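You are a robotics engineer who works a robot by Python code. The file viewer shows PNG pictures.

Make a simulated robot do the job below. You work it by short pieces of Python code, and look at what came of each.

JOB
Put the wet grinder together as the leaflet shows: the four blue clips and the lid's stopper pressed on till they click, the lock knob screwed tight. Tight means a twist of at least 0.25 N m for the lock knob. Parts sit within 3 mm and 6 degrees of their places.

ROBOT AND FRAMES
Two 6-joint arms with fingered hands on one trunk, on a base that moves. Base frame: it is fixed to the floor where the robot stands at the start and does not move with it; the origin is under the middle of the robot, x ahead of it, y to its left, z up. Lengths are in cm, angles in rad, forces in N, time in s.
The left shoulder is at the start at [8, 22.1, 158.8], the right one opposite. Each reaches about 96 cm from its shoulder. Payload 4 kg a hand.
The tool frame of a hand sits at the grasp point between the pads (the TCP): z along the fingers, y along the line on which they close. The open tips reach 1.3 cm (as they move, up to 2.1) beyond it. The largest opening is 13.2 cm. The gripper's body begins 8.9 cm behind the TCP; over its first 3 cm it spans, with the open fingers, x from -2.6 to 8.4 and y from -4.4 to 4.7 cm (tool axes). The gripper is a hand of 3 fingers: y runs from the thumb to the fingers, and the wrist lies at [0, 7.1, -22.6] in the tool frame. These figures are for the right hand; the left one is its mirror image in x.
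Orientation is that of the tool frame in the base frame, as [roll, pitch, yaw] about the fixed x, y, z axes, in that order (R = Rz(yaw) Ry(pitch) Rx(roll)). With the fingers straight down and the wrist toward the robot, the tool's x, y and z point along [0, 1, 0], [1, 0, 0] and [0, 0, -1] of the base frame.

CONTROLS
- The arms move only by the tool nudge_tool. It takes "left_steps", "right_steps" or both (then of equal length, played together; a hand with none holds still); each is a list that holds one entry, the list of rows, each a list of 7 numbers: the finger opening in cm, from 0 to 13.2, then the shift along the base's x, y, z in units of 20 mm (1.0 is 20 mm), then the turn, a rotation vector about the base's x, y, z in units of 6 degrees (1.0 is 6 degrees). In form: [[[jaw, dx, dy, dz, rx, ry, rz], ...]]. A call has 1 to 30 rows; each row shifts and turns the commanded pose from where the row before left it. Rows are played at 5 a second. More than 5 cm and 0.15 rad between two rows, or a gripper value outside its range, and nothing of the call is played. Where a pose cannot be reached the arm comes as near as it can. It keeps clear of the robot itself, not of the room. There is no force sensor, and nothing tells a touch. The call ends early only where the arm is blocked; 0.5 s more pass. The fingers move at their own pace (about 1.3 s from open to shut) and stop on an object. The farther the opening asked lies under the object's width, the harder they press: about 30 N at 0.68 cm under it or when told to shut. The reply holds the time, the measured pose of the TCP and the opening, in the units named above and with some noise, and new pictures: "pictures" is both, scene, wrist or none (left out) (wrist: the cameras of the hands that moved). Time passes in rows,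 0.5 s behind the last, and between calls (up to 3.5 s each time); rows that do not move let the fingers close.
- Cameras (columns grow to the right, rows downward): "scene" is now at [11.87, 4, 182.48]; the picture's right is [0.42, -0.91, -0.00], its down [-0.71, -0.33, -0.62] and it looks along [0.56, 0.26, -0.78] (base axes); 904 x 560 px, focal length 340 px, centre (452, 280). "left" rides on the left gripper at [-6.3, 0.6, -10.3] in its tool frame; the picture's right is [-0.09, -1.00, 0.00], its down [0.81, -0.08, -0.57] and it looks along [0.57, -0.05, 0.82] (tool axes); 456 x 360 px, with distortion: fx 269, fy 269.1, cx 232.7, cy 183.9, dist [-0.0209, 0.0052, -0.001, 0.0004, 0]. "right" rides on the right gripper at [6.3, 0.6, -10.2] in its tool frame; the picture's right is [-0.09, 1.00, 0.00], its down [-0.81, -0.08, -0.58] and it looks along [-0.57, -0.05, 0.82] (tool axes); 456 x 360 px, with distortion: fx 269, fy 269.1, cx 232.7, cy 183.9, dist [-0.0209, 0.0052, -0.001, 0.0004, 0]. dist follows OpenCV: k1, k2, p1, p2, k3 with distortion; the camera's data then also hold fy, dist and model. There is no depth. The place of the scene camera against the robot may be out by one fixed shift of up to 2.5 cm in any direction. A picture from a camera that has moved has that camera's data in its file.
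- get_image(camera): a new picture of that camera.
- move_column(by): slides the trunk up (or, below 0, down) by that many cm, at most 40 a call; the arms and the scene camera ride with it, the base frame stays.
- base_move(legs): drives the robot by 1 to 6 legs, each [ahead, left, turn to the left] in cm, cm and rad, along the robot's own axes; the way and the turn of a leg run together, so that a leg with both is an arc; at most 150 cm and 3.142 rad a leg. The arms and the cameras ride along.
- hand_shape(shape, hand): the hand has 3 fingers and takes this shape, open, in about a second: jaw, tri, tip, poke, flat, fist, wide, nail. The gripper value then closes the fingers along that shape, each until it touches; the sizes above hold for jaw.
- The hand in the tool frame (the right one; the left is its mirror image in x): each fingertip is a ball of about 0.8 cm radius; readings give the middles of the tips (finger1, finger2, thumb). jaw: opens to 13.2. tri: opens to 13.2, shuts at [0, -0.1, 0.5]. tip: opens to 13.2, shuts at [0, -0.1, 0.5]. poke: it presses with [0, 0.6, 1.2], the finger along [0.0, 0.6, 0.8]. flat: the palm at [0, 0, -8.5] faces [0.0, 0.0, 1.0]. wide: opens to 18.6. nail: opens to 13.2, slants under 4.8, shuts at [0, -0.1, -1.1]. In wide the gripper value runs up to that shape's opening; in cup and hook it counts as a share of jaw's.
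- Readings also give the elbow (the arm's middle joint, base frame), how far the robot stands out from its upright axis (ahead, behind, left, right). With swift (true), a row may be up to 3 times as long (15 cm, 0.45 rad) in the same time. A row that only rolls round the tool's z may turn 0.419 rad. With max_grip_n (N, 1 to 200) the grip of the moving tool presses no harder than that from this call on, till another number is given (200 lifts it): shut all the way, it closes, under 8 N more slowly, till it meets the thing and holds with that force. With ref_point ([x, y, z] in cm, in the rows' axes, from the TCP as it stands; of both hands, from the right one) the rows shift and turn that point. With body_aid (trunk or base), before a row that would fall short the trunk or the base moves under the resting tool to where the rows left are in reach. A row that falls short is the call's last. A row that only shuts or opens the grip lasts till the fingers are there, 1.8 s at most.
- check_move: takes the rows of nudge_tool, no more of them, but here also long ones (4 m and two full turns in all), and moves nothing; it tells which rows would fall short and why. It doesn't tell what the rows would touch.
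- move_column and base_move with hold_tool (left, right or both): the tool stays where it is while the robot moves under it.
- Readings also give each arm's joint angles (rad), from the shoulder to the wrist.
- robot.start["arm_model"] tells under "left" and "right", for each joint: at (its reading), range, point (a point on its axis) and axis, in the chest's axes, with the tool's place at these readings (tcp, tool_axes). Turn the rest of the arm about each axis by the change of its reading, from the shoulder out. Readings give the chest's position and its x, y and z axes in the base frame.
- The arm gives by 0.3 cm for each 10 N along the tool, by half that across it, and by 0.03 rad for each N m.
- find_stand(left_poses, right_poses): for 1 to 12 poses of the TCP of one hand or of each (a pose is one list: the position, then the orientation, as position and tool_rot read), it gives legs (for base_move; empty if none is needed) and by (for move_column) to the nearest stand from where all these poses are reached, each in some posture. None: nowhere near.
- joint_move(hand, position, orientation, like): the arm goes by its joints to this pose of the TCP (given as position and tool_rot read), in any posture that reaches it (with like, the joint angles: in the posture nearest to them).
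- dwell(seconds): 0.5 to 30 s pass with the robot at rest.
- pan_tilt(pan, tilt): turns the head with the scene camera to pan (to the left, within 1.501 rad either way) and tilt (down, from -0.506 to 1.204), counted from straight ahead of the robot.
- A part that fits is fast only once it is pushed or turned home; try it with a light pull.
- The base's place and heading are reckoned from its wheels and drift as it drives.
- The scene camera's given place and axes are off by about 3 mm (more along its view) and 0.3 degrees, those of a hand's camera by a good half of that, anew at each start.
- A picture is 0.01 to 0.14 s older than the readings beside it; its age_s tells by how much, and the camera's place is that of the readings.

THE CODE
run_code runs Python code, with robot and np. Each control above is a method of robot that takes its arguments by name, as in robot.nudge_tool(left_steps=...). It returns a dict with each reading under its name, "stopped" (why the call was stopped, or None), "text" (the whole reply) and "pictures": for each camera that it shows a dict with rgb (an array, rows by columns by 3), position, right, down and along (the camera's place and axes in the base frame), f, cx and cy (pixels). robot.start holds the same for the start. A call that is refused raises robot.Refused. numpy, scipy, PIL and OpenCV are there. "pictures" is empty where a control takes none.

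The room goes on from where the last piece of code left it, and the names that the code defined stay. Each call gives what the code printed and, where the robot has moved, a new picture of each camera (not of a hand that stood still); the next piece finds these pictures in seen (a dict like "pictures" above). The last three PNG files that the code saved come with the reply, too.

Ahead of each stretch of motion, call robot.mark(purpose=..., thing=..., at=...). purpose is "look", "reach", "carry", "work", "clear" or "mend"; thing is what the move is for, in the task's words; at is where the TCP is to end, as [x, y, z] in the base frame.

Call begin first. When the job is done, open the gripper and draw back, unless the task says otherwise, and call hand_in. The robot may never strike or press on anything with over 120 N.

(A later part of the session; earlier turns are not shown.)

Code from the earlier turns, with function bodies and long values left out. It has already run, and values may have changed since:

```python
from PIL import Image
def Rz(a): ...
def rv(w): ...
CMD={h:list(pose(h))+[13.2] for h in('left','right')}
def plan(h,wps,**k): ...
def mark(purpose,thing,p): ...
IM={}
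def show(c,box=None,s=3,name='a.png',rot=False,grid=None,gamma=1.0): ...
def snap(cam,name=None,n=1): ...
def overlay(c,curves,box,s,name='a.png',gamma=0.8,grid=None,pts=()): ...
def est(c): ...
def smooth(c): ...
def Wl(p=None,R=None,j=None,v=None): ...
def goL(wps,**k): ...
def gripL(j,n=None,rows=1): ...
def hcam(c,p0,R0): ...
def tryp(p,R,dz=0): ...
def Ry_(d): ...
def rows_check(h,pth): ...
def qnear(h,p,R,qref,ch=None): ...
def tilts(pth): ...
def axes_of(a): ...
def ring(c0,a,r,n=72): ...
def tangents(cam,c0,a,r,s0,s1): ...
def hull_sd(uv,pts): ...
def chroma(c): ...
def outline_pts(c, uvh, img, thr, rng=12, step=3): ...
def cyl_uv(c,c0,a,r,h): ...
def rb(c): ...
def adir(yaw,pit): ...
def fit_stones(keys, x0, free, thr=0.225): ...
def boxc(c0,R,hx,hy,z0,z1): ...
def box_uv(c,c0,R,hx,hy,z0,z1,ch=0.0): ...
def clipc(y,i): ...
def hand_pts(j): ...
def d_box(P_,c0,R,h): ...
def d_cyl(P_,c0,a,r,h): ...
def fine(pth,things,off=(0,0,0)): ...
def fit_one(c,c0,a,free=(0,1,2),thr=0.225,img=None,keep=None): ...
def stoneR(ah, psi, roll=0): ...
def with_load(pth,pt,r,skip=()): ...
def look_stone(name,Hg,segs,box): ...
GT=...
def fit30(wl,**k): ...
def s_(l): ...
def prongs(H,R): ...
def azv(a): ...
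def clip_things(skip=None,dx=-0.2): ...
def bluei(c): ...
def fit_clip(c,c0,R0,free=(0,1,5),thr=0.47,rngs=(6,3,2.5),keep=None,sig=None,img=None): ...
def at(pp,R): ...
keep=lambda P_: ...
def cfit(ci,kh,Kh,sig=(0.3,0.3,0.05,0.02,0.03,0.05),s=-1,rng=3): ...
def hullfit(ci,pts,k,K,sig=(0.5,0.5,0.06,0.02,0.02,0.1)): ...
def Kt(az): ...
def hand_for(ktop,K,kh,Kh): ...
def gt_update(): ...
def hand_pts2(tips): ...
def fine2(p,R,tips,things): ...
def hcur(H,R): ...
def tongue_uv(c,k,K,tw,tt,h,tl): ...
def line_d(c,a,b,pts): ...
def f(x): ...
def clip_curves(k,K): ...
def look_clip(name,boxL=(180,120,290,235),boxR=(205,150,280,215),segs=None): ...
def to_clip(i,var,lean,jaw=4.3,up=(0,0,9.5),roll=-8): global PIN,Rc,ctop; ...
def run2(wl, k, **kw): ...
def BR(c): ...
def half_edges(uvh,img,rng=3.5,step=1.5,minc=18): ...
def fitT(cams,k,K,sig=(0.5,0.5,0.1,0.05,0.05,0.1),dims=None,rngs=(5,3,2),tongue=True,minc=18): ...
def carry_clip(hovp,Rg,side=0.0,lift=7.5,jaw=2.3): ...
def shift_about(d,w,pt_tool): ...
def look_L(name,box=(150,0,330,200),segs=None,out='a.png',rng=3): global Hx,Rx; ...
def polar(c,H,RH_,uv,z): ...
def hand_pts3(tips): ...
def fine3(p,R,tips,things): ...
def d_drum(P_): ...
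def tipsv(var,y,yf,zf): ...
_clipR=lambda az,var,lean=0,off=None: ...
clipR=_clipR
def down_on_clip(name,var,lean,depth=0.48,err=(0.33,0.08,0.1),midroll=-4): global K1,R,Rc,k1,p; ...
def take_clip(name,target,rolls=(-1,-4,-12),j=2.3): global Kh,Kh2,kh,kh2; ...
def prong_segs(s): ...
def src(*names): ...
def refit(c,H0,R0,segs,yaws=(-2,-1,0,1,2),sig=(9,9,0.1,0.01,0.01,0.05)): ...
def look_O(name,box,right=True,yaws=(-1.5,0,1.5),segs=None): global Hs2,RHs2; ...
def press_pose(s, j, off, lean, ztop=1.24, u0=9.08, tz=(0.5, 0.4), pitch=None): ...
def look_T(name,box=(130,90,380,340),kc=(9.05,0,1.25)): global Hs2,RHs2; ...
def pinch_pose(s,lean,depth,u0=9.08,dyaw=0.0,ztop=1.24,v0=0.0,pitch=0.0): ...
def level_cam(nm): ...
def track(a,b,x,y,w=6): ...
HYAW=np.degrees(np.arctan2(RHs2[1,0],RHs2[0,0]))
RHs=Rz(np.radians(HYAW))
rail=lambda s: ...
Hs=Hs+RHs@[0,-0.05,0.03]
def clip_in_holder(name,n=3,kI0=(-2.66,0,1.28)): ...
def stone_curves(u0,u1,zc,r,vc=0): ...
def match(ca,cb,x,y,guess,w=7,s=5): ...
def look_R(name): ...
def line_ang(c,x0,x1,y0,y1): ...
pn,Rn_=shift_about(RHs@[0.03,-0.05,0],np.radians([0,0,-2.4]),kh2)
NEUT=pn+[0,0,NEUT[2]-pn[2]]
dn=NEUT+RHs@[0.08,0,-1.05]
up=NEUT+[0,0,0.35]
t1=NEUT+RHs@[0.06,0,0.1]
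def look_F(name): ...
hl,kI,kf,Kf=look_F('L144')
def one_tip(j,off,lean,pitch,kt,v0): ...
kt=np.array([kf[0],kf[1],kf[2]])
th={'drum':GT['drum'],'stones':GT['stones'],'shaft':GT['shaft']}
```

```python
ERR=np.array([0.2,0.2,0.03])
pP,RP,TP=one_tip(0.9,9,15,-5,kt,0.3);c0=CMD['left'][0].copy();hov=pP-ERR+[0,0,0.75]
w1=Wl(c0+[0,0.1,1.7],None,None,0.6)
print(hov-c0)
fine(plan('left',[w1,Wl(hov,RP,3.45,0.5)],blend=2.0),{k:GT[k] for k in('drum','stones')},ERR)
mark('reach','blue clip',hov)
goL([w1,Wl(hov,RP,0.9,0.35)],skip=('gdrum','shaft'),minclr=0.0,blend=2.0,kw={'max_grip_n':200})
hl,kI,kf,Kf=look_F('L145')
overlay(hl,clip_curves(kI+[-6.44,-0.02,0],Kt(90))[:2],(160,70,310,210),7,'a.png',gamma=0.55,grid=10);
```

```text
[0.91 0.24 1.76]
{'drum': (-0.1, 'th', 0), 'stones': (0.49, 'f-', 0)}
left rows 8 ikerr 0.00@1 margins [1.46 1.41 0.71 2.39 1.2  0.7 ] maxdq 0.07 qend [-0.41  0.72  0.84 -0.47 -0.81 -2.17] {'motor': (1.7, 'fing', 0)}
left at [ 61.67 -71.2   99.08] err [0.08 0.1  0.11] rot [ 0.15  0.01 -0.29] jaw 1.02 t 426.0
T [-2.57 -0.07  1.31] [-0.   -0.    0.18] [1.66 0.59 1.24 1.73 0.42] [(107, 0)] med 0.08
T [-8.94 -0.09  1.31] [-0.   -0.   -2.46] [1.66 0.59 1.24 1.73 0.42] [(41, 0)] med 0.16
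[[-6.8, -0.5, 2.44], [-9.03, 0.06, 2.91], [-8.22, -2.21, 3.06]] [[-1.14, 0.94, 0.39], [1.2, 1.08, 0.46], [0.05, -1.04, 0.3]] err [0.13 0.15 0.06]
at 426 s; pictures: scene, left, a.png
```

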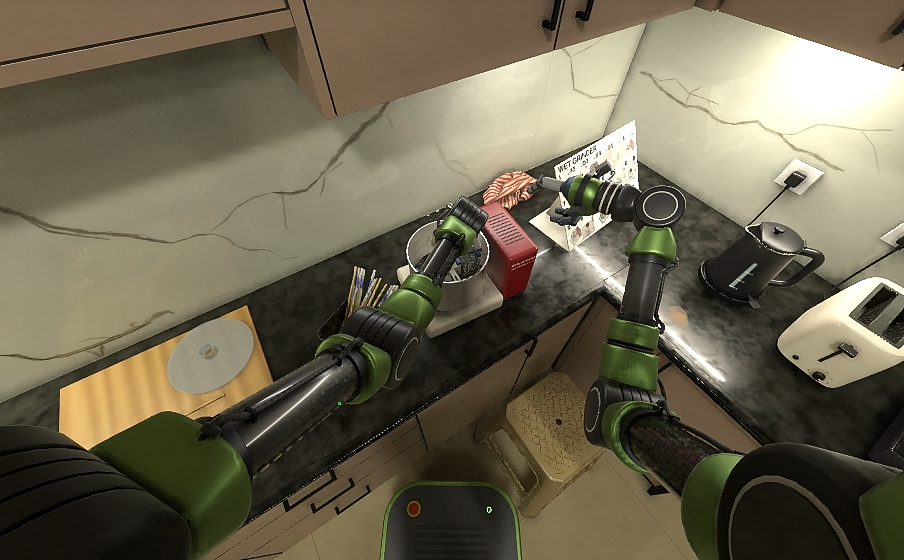

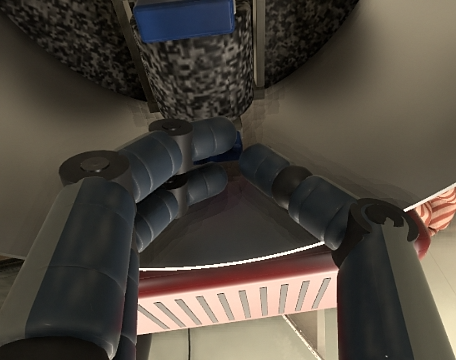

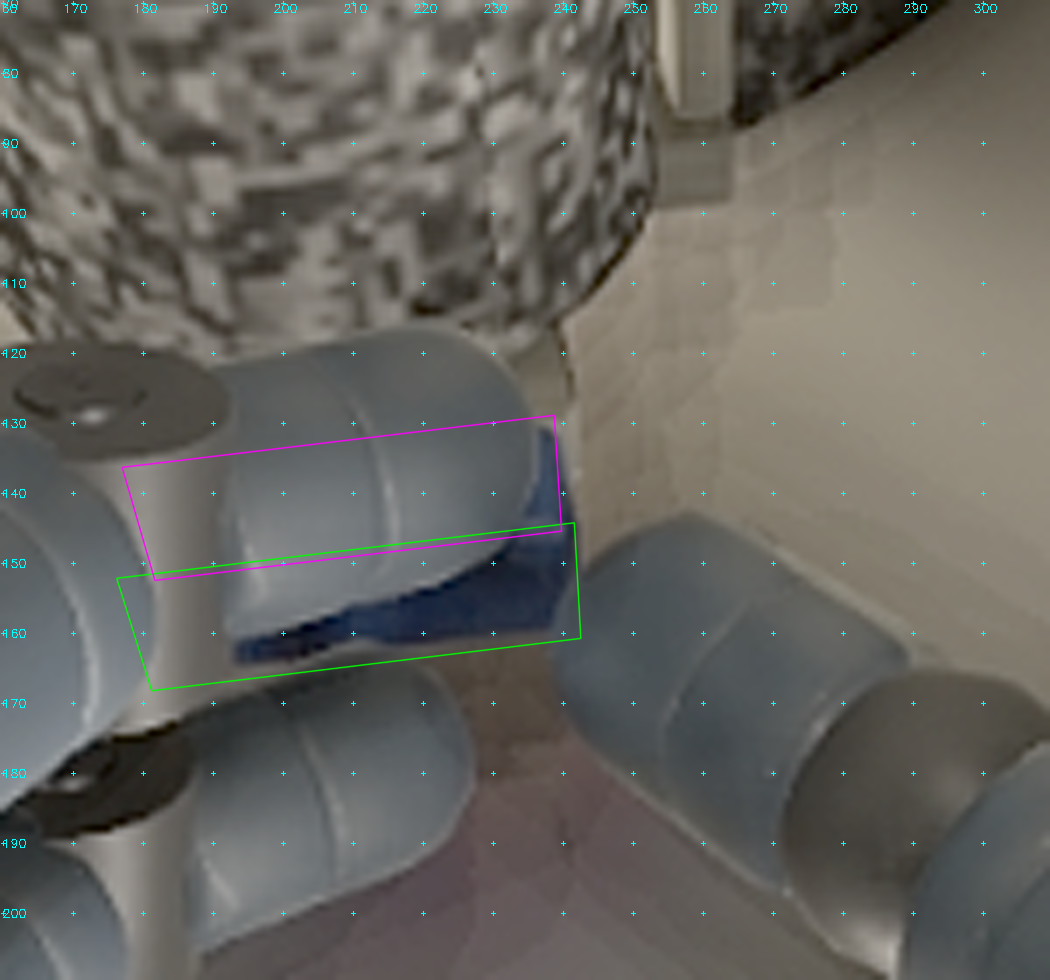

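```python
c0=CMD['left'][0].copy();HOV=c0.copy();dn=c0+RHs@[0.12,0.1,-1.75]
mark('work','blue clip',dn)
goL([Wl(c0+RHs@[0.08,0.1,-0.6],None,None,0.35),Wl(dn,None,None,0.22)],skip=('gdrum','shaft'),minclr=0.0,blend=2.0)
hl,kI,kf,Kf=look_F('L146');snap('right','R146',3)
overlay(hl,clip_curves(kI+[-6.44,-0.02,-0.2],Kt(90))[:2],(160,70,310,210),7,'a.png',gamma=0.55,grid=10);
Image.fromarray(np.hstack([show(IM[n],(170,110,280,260),6,None,gamma=0.7) for n in ('R139','R146')])).save('b.png')
```

```text
left rows 9 ikerr 0.00@2 margins [1.46 1.44 0.74 2.36 1.2  0.84] maxdq 0.01 qend [-0.41  0.72  0.78 -0.5  -0.76 -2.13] {'motor': (2.4, 'fing', 8)}
left at [ 61.66 -71.05  97.62] err [0.16 0.11 0.4 ] rot [-0.16  0.17 -0.18] jaw 0.95 t 428.4
T [-2.72 -0.16  1.23] [ 0.   -0.04  1.85] [1.66 0.59 1.24 1.73 0.42] [(169, 0)] med 0.16
T [-9.07 -0.39  1.23] [-0.   -0.   -0.34] [1.66 0.59 1.24 1.73 0.42] [(2, 0)] med 0.16
[[-6.53, -0.36, 0.81], [-8.83, -0.08, 1.57], [-8.06, -2.62, 1.61]] [[-1.22, 1.14, 0.57], [1.21, 0.97, 0.41], [0.02, -1.41, 0.38]] err [0.27 0.21 0.4 ]
at 428 s; pictures: scene, left, a.png, b.png
```

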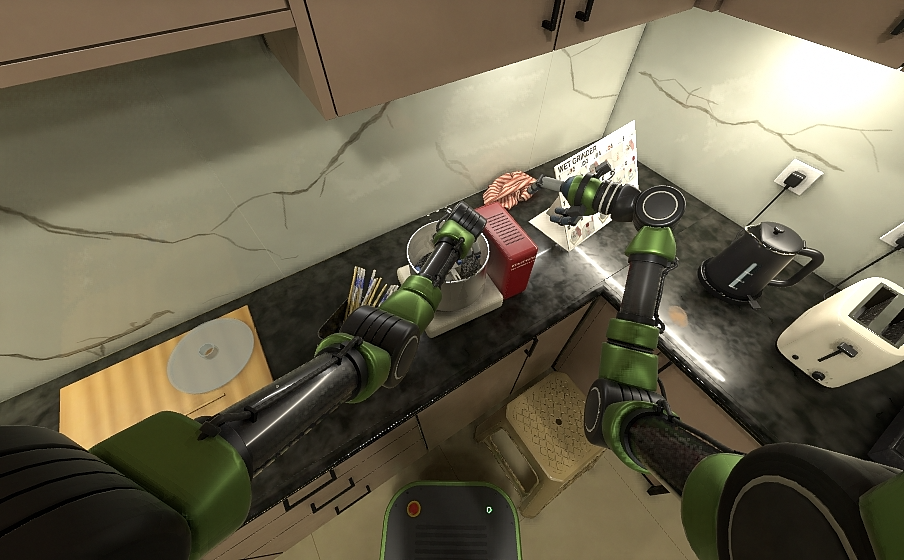

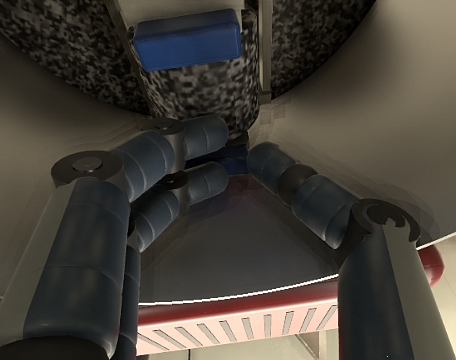

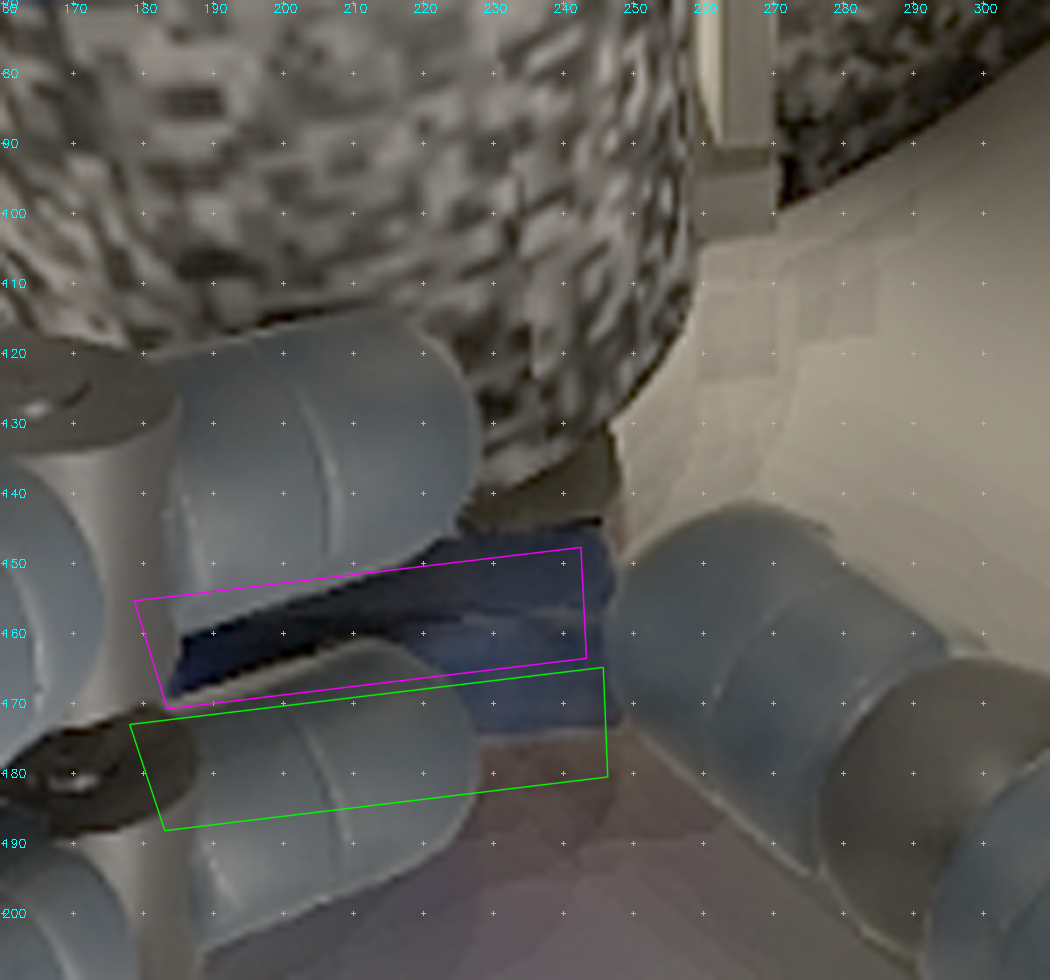

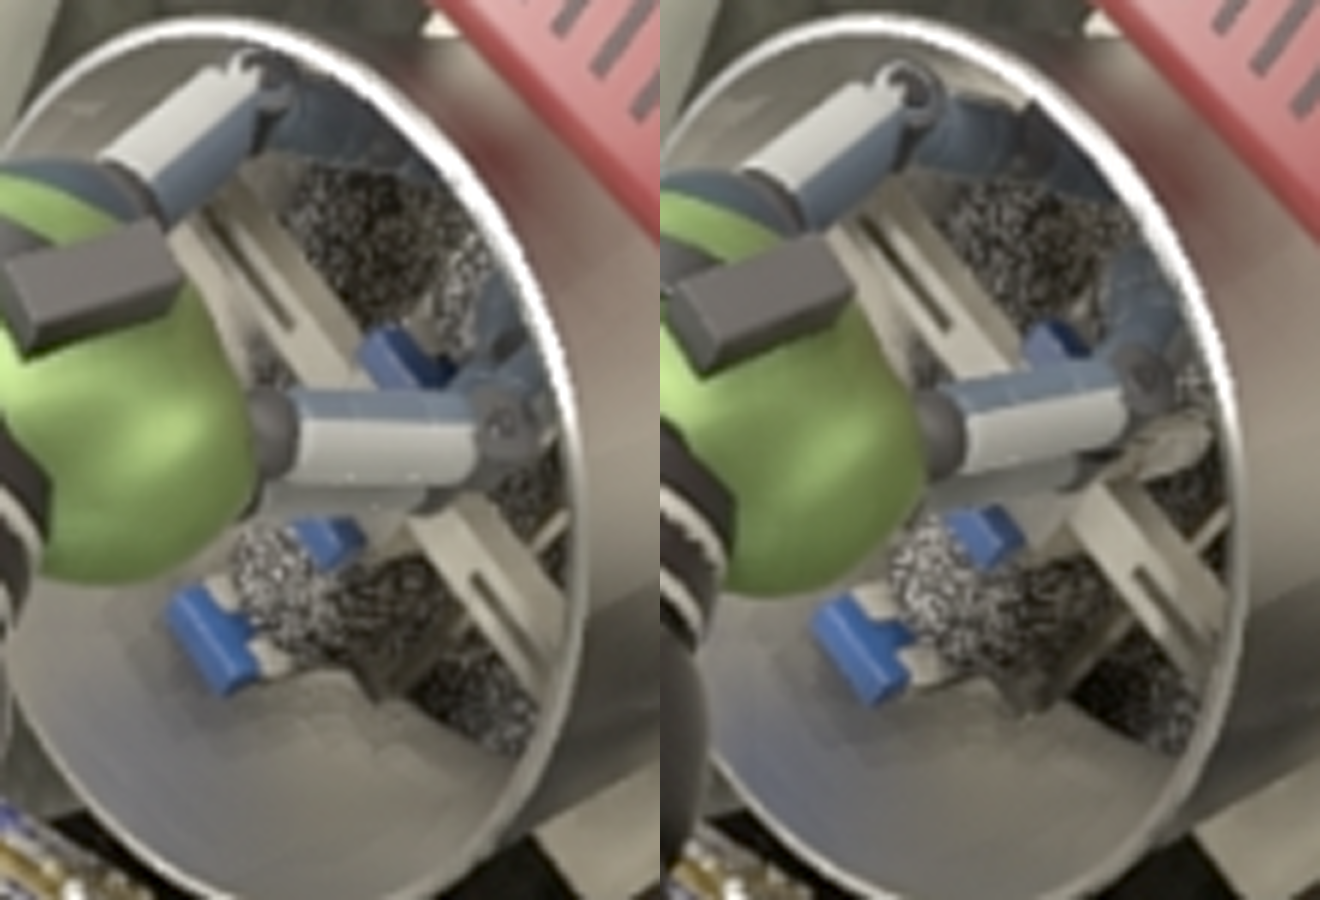

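```python
cl=snap('left','L146',10)
def enh(c,box,s,g=0.5,k=1.6):
    o=show(c,box,s,None,gamma=g,grid=10).astype(float);return np.clip((o-60)*k,0,255).astype(np.uint8)
Image.fromarray(np.hstack([enh(IM[n],b,9) for n,b in (('L144',(200,120,285,200)),('L146',(185,115,270,195)))])).save('a.png')
c=smooth(cl);hl=hcam(c,Hs,RHs);print(hl['position'])
im=cl['rgb'].astype(int)
for y in range(138,180,1): print(y,im[y,232:240].mean(0).round(),im[y,241:244].mean(0).round())
```

```text
[ 0.96 -0.89 10.09]
138 [24. 21. 17.] [15. 13.  8.]
139 [14. 11.  8.] [16. 14.  9.]
140 [13. 11.  6.] [18. 16. 11.]
141 [14. 12.  8.] [18. 16. 11.]
142 [16. 13.  8.] [19. 17. 12.]
143 [18. 16. 11.] [24. 22. 18.]
144 [18. 16. 13.] [6. 5. 4.]
145 [14. 14. 13.] [6. 6. 8.]
146 [ 9. 10. 12.] [ 8. 10. 14.]
147 [ 7.  9. 14.] [10. 12. 18.]
148 [ 6.  9. 14.] [10. 12. 19.]
149 [ 9. 11. 17.] [10. 13. 19.]
150 [ 9. 12. 18.] [10. 13. 20.]
151 [10. 12. 19.] [10. 13. 20.]
152 [11. 14. 20.] [10. 13. 21.]
153 [11. 14. 20.] [11. 15. 22.]
154 [12. 14. 21.] [12. 16. 24.]
155 [11. 14. 22.] [13. 17. 25.]
156 [14. 17. 24.] [13. 16. 23.]
157 [18. 21. 27.] [22. 24. 30.]
158 [16. 18. 25.] [22. 23. 29.]
159 [16. 18. 25.] [16. 18. 24.]
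160 [15. 18. 26.] [12. 14. 21.]
161 [13. 17. 26.] [10. 13. 20.]
162 [14. 18. 27.] [10. 13. 22.]
163 [13. 18. 27.] [10. 14. 22.]
164 [13. 17. 27.] [10. 14. 23.]
165 [14. 18. 28.] [13. 16. 25.]
166 [15. 19. 29.] [14. 17. 26.]
167 [14. 19. 29.] [13. 17. 25.]
168 [16. 20. 30.] [16. 19. 26.]
169 [15. 20. 30.] [17. 19. 27.]
170 [17. 21. 31.] [18. 21. 28.]
171 [18. 21. 31.] [20. 22. 28.]
172 [16. 19. 28.] [19. 20. 26.]
173 [15. 18. 26.] [17. 18. 22.]
174 [23. 24. 30.] [39. 38. 39.]
175 [33. 30. 33.] [36. 32. 30.]
176 [28. 23. 22.] [32. 25. 22.]
177 [28. 21. 18.] [32. 25. 20.]
178 [29. 21. 18.] [32. 24. 20.]
179 [29. 21. 19.] [30. 22. 19.]
at 428 s; pictures: a.png
```

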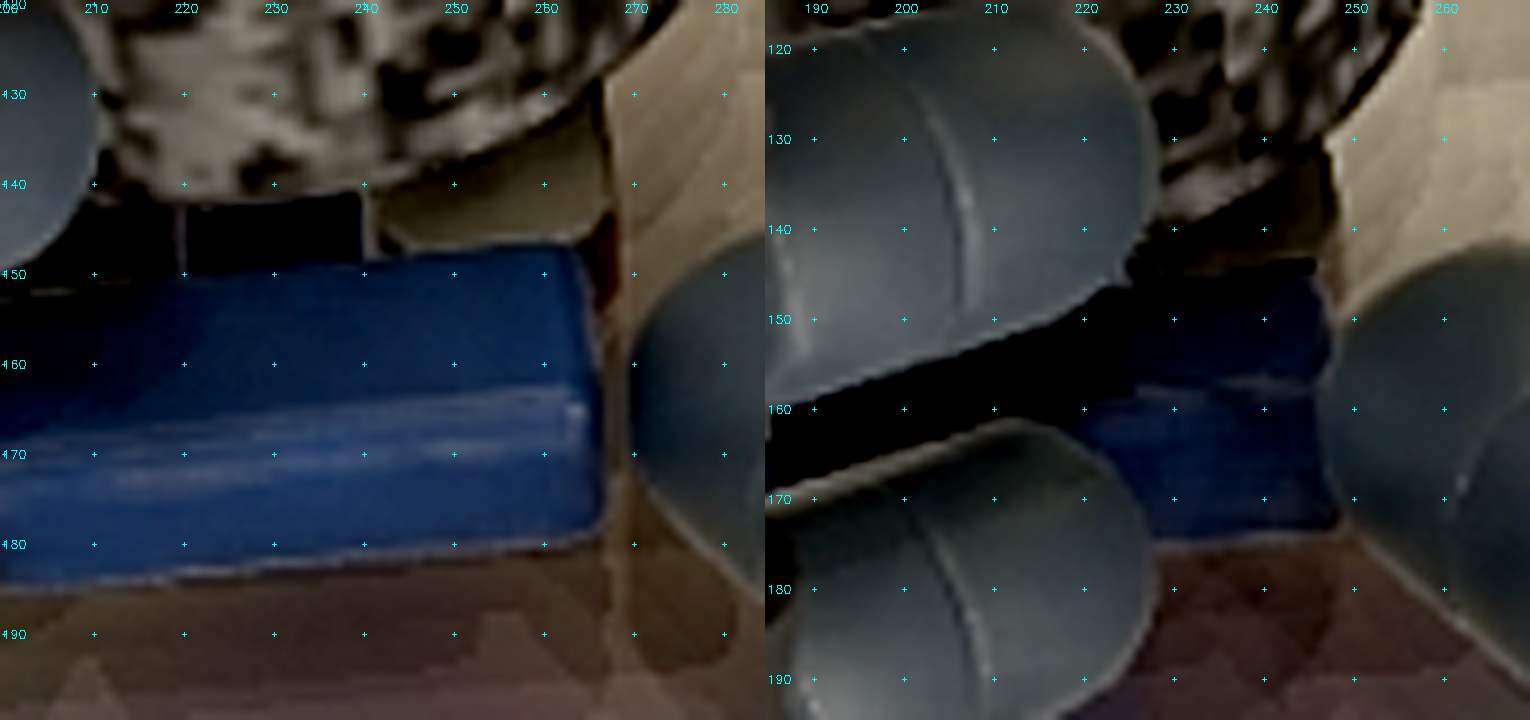

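```python
c0=CMD['left'][0].copy();dn=c0+RHs@[-0.05,0,-0.4]
goL([Wl(dn,None,None,0.15)],skip=('gdrum','shaft'),minclr=0.0,blend=1.0)
hl,kI,kf,Kf=look_F('L147');snap('right','R147',3)
Image.fromarray(np.hstack([enh(IM[n],b,8) for n,b in (('L146',(185,85,280,195)),('L147',(185,85,280,195)))])).save('a.png')
```

```text
left rows 4 ikerr 0.00@2 margins [1.46 1.43 0.7  2.35 1.25 0.87] maxdq 0.01 qend [-0.41  0.74  0.74 -0.51 -0.74 -2.12] {'motor': (2.3, 'fing', 2)}
left at [ 61.86 -70.99  97.65] err [0.36 0.22 0.83] rot [-0.25 -0.09 -0.23] jaw 0.94 t 429.4
T [-2.62 -0.13  1.24] [ 0.   -0.05  1.8 ] [1.66 0.59 1.24 1.73 0.42] [(177, 0)] med 0.18
T [-8.94 -0.25  1.24] [-0.   -0.   -0.65] [1.66 0.59 1.24 1.73 0.42] [(4, 0)] med 1.07
[[-6.48, -0.43, 0.79], [-8.73, -0.08, 1.49], [-8.0, -2.68, 1.6]] [[-1.22, 1.14, 0.57], [1.16, 1.04, 0.46], [0.02, -1.41, 0.38]] err [0.35 0.31 0.79]
at 429 s; pictures: scene, a.png
```

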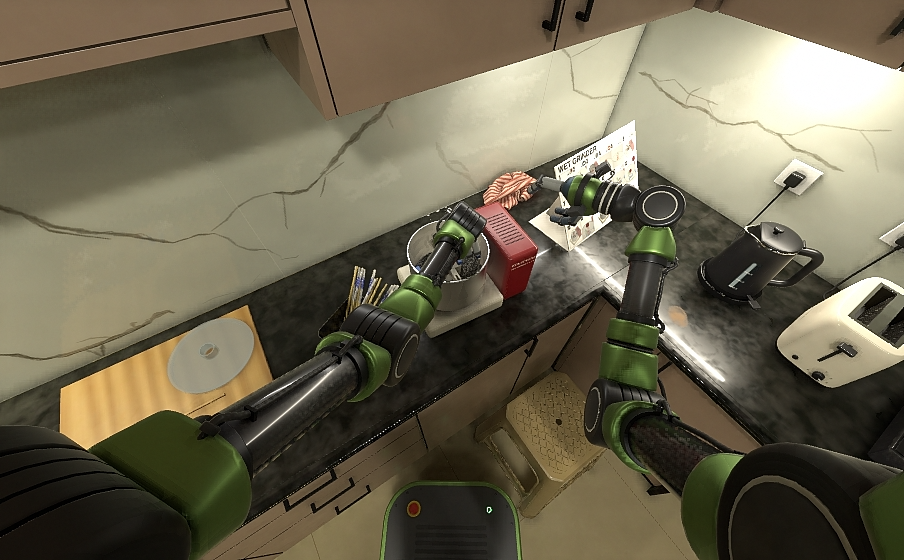

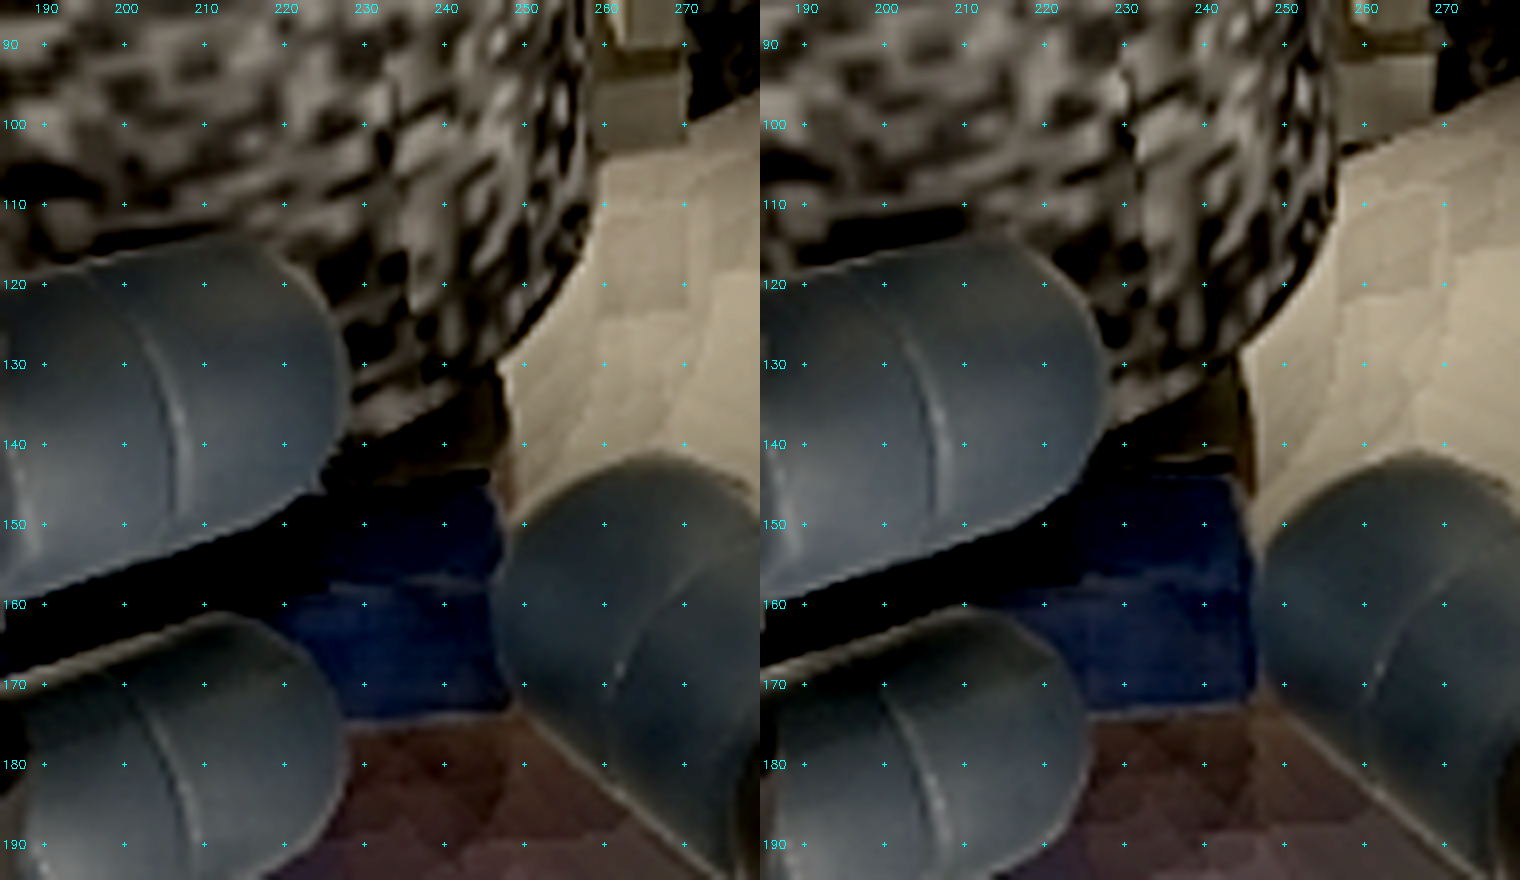

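```python
hv2=t1+[0,0.1,1.7]
mark('work','blue clip',t1)
goL([Wl(HOV,None,None,0.5),Wl(hv2,Rn_,3.6,0.4)],skip=('gdrum','shaft'),minclr=0.0,blend=2.0)
hl,kI,kf,Kf=look_F('L148')
overlay(hl,clip_curves(kf,Kf)[:2],(160,70,310,210),7,'a.png',gamma=0.55,grid=10);
```

```text
left rows 9 ikerr 0.00@8 margins [1.46 1.42 0.7  2.35 1.2  0.7 ] maxdq 0.08 qend [-0.38  0.74  0.8  -0.28 -0.81 -2.3 ] {'motor': (1.8, 'tip', 8)}
left at [ 60.82 -71.38  98.93] err [0.14 0.06 0.01] rot [ 0.19 -0.01  0.07] jaw 3.56 t 431.8
T [-2.54 -0.03  1.26] [-0.01 -0.   -1.29] [1.66 0.59 1.24 1.73 0.42] [(97, 0)] med 0.07
T [-9.    0.14  1.26] [ 0.    0.   -0.51] [1.66 0.59 1.24 1.73 0.42] [(102, 0)] med 0.18
[[-6.67, 1.98, 2.14], [-9.0, 2.53, 2.85], [-8.79, -2.96, 2.82]] [[-1.24, 2.54, 0.54], [1.26, 2.58, 0.55], [-0.08, -2.75, 0.35]] err [0.1  0.16 0.  ]
at 432 s; pictures: scene, left, a.png
```

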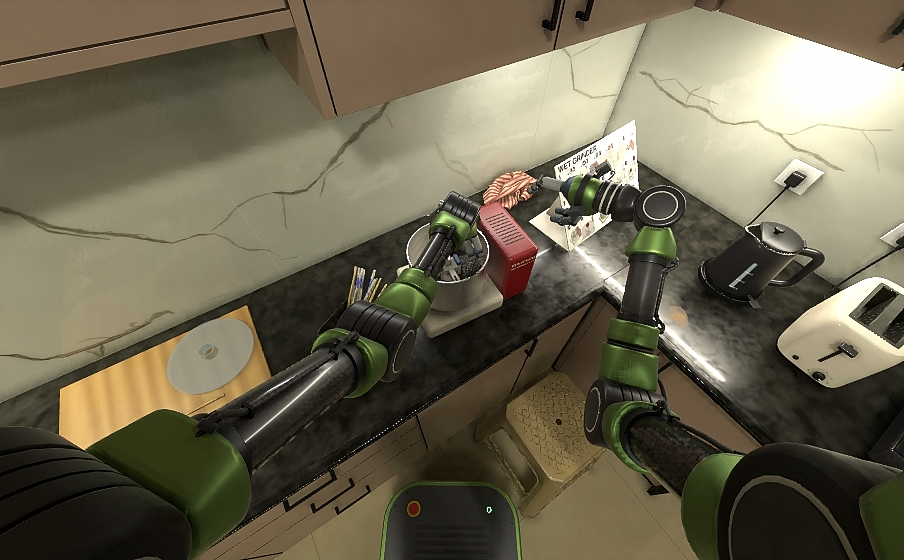

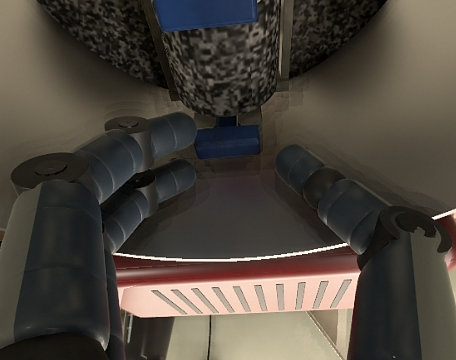

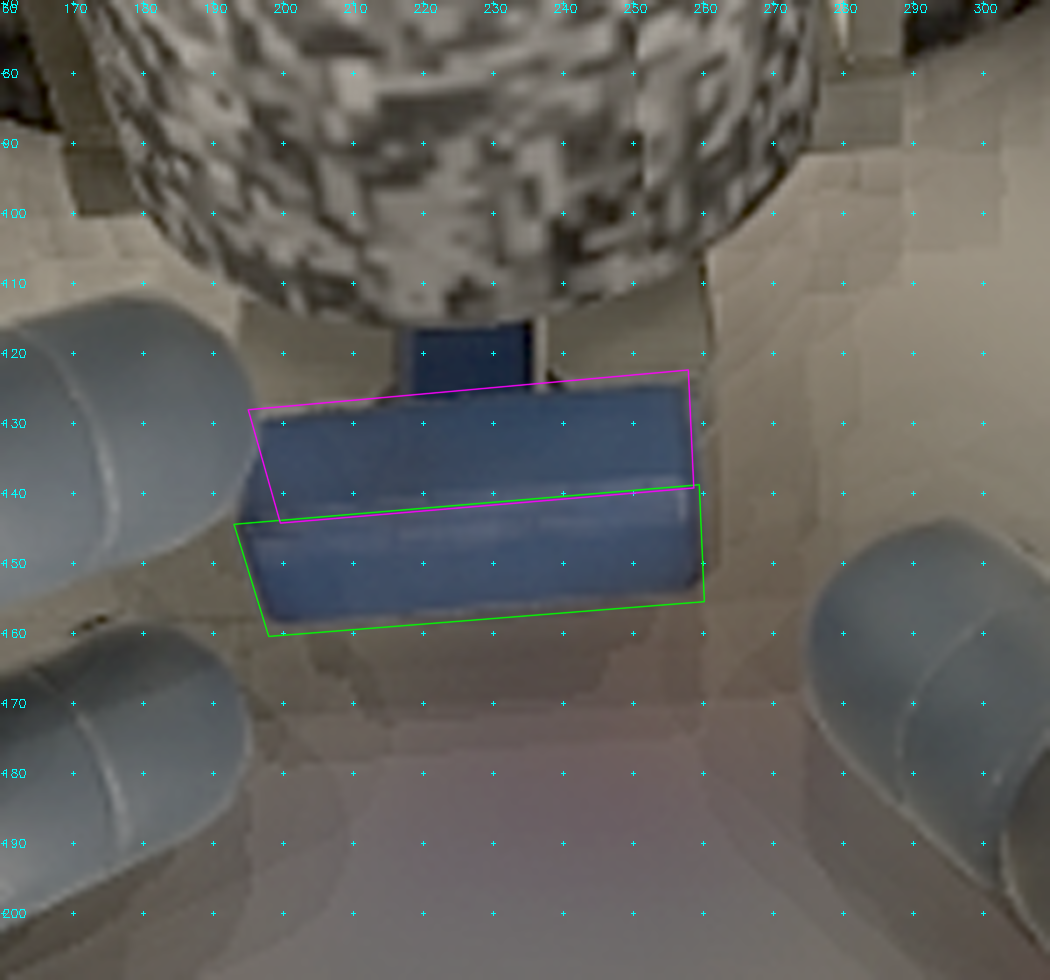

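```python
c0=CMD['left'][0].copy();NEUT=c0+RHs@[-0.03,0.42,-1.85]
Rq=Rz(np.radians(0.3))@Rn_
goL([Wl(c0+RHs@[0,0.4,-0.5],Rq,None,0.4),Wl(NEUT,Rq,None,0.4)],skip=('gdrum','shaft'),minclr=0.0,blend=2.0)
hl,kI,kf,Kf=look_F('L149')
gripL(2.35,18);snap('left','L150',3);snap('right','R150',3)
up=NEUT+[0,0,0.45]
mark('work','blue clip',up)
goL([Wl(up,None,None,0.15)],skip=('gdrum','shaft'),minclr=0.0,blend=1.0)
look_R('L151');snap('right','R151',3)
Image.fromarray(np.hstack([show(IM[n],(215,90,305,190),6,None,gamma=0.55,grid=10) for n in ('L149','L150','L151')])).save('a.png')
Image.fromarray(np.hstack([show(IM[n],(170,110,280,260),6,None,gamma=0.7) for n in ('R150','R151')])).save('b.png')
```

```text
left rows 7 ikerr 0.00@2 margins [1.48 1.43 0.73 2.55 1.19 0.7 ] maxdq 0.02 qend [-0.39  0.74  0.76 -0.31 -0.76 -2.26] {'motor': (1.8, 'fing', 6)}
left at [ 60.43 -71.26  97.18] err [0.17 0.14 0.11] rot [ 0.18  0.11 -0.32] jaw 3.57 t 433.4
T [-2.55 -0.08  1.25] [-0.02  0.01 -1.29] [1.66 0.59 1.24 1.73 0.42] [(140, 0)] med 0.10
T [-9.04  0.09  1.27] [ 0.02 -0.   -0.76] [1.66 0.59 1.24 1.73 0.42] [(117, 0)] med 0.17
[[-6.66, 2.32, 0.31], [-8.99, 2.88, 1.02], [-8.79, -2.61, 0.99]] [[-1.24, 2.54, 0.54], [1.26, 2.58, 0.55], [-0.08, -2.75, 0.35]] err [0.17 0.19 0.02]
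grip 2.55 [[-1.2, 0.88, 0.16], [1.17, 2.53, 0.61], [0.02, -1.8, 0.18]] None t 434.7
left rows 4 ikerr 0.00@1 margins [1.48 1.43 0.73 2.55 1.23 0.73] maxdq 0.01 qend [-0.39  0.73  0.79 -0.3  -0.78 -2.27] {'motor': (1.9, 'fing', 0)}
left at [ 60.43 -71.26  97.55] err [0.17 0.14 0.03] rot [ 0.3   0.12 -0.28] jaw 2.49 t 436.1
T [-2.6   0.09  1.31] [-0.01 -0.   -2.14] [1.66 0.59 1.24 1.73 0.42] [(130, 0)] med 0.11
T [-9.36  0.    1.34] [-0.   0.  -0.8] [1.66 0.59 1.24 1.73 0.42] [(14, 0)] med 0.14
[[-6.93, 1.31, 1.01], [-8.94, 2.76, 1.43], [-8.79, -1.73, 1.41]] [[-1.16, 1.43, 0.35], [1.14, 2.42, 0.57], [0.07, -1.94, 0.41]] err [0.11 0.18 0.03]
at 436 s; pictures: scene, left, a.png, b.png
```

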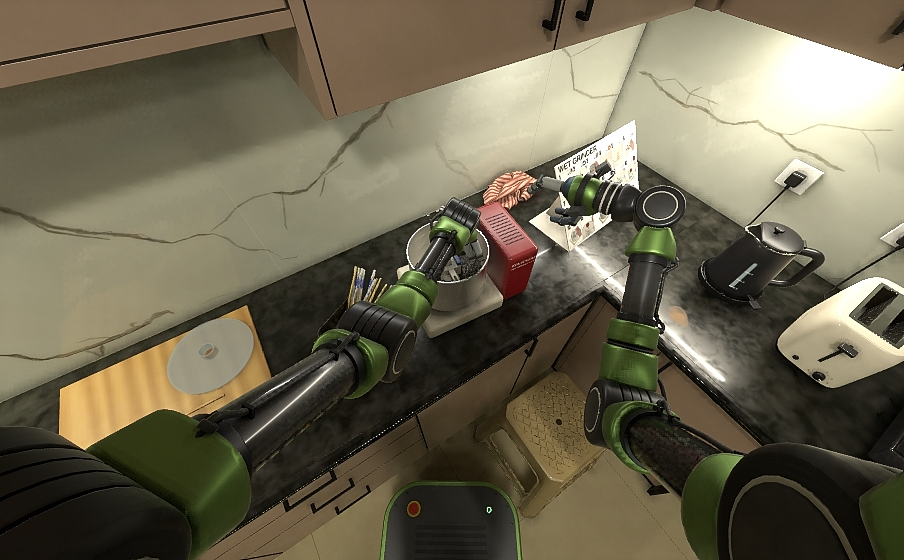

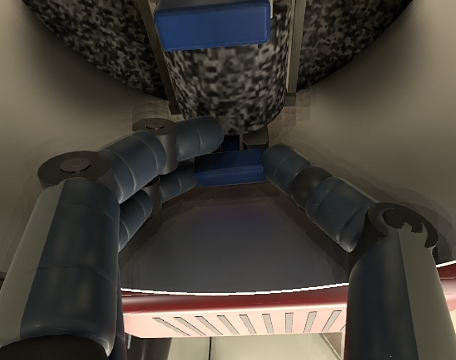

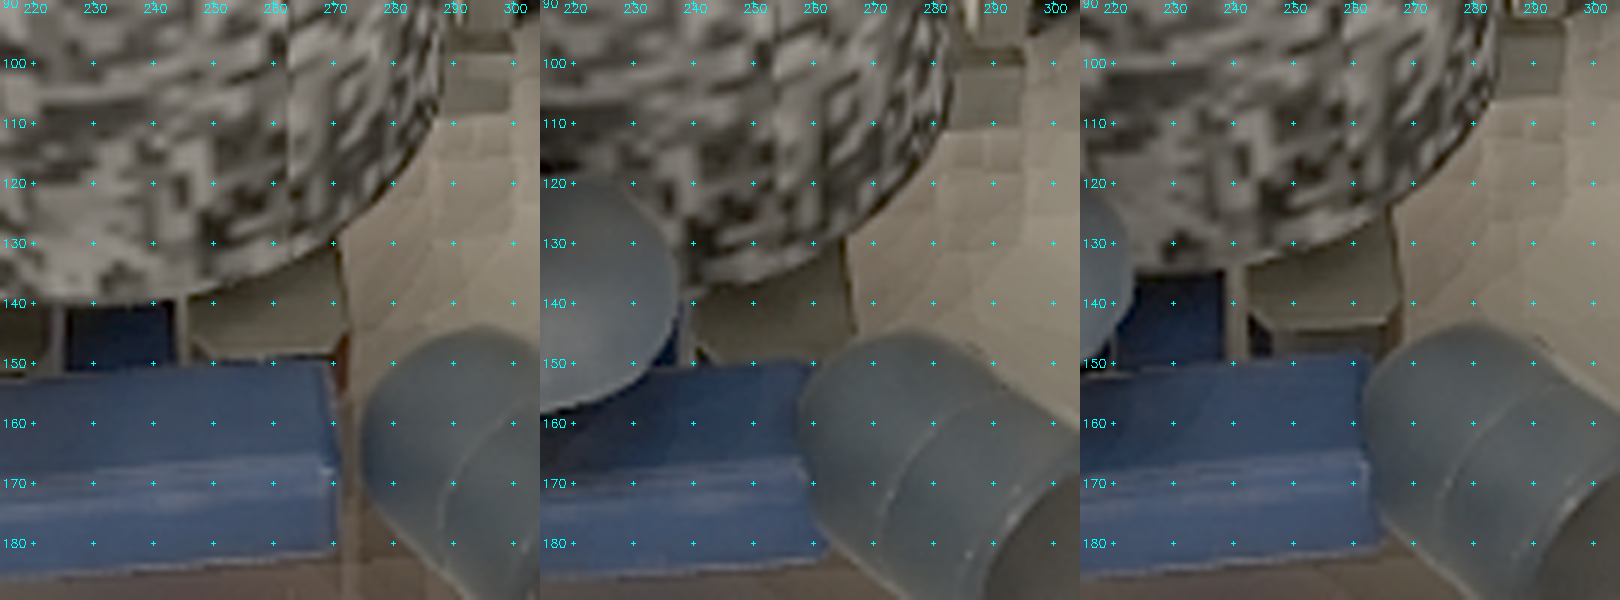

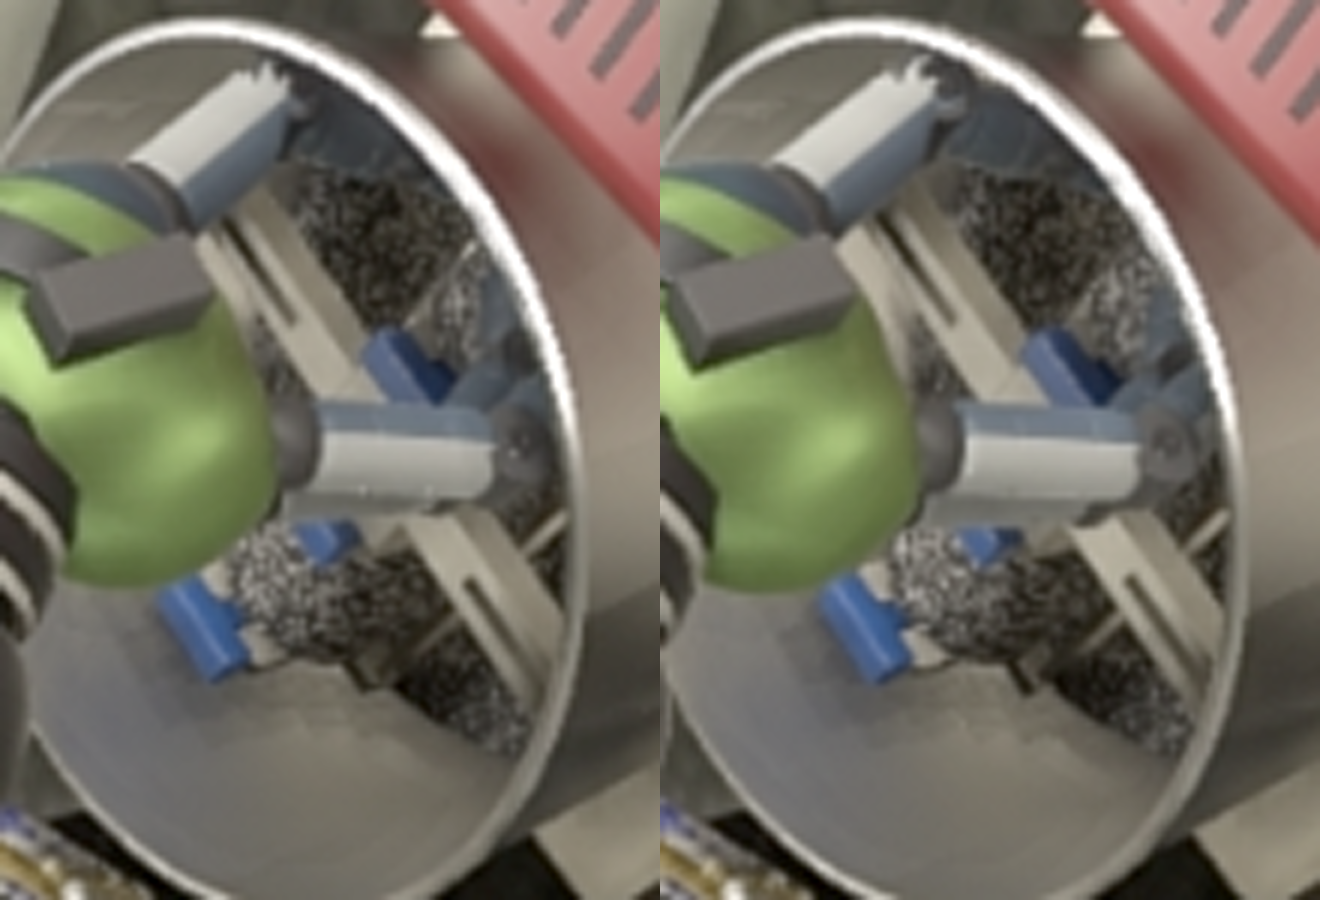

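```python
a=show(IM['L145'],(110,0,300,200),4,None,gamma=0.5,grid=10);b=show(IM['L147'],(110,0,300,200),4,None,gamma=0.5,grid=10)
Image.fromarray(np.hstack([a,b])).save('a.png')
outs=[]
for nm in ('R139','R147'):
    c=smooth(IM[nm]);h_=hcam(c,np.array([61.8,-63.22,95.8]),RHs)
    outs.append(overlay(h_,hcur(np.zeros(3),np.eye(3))[2:6]+clip_curves(np.array([9.1,0,1.26]),Kt(90))[:1]+clip_curves(np.array([2.66,0,1.26]),Kt(90))[:1],(185,130,275,245),8,None,gamma=0.7))
Image.fromarray(np.hstack(outs)).save('b.png')
```

```text
at 436 s; pictures: a.png, b.png
```

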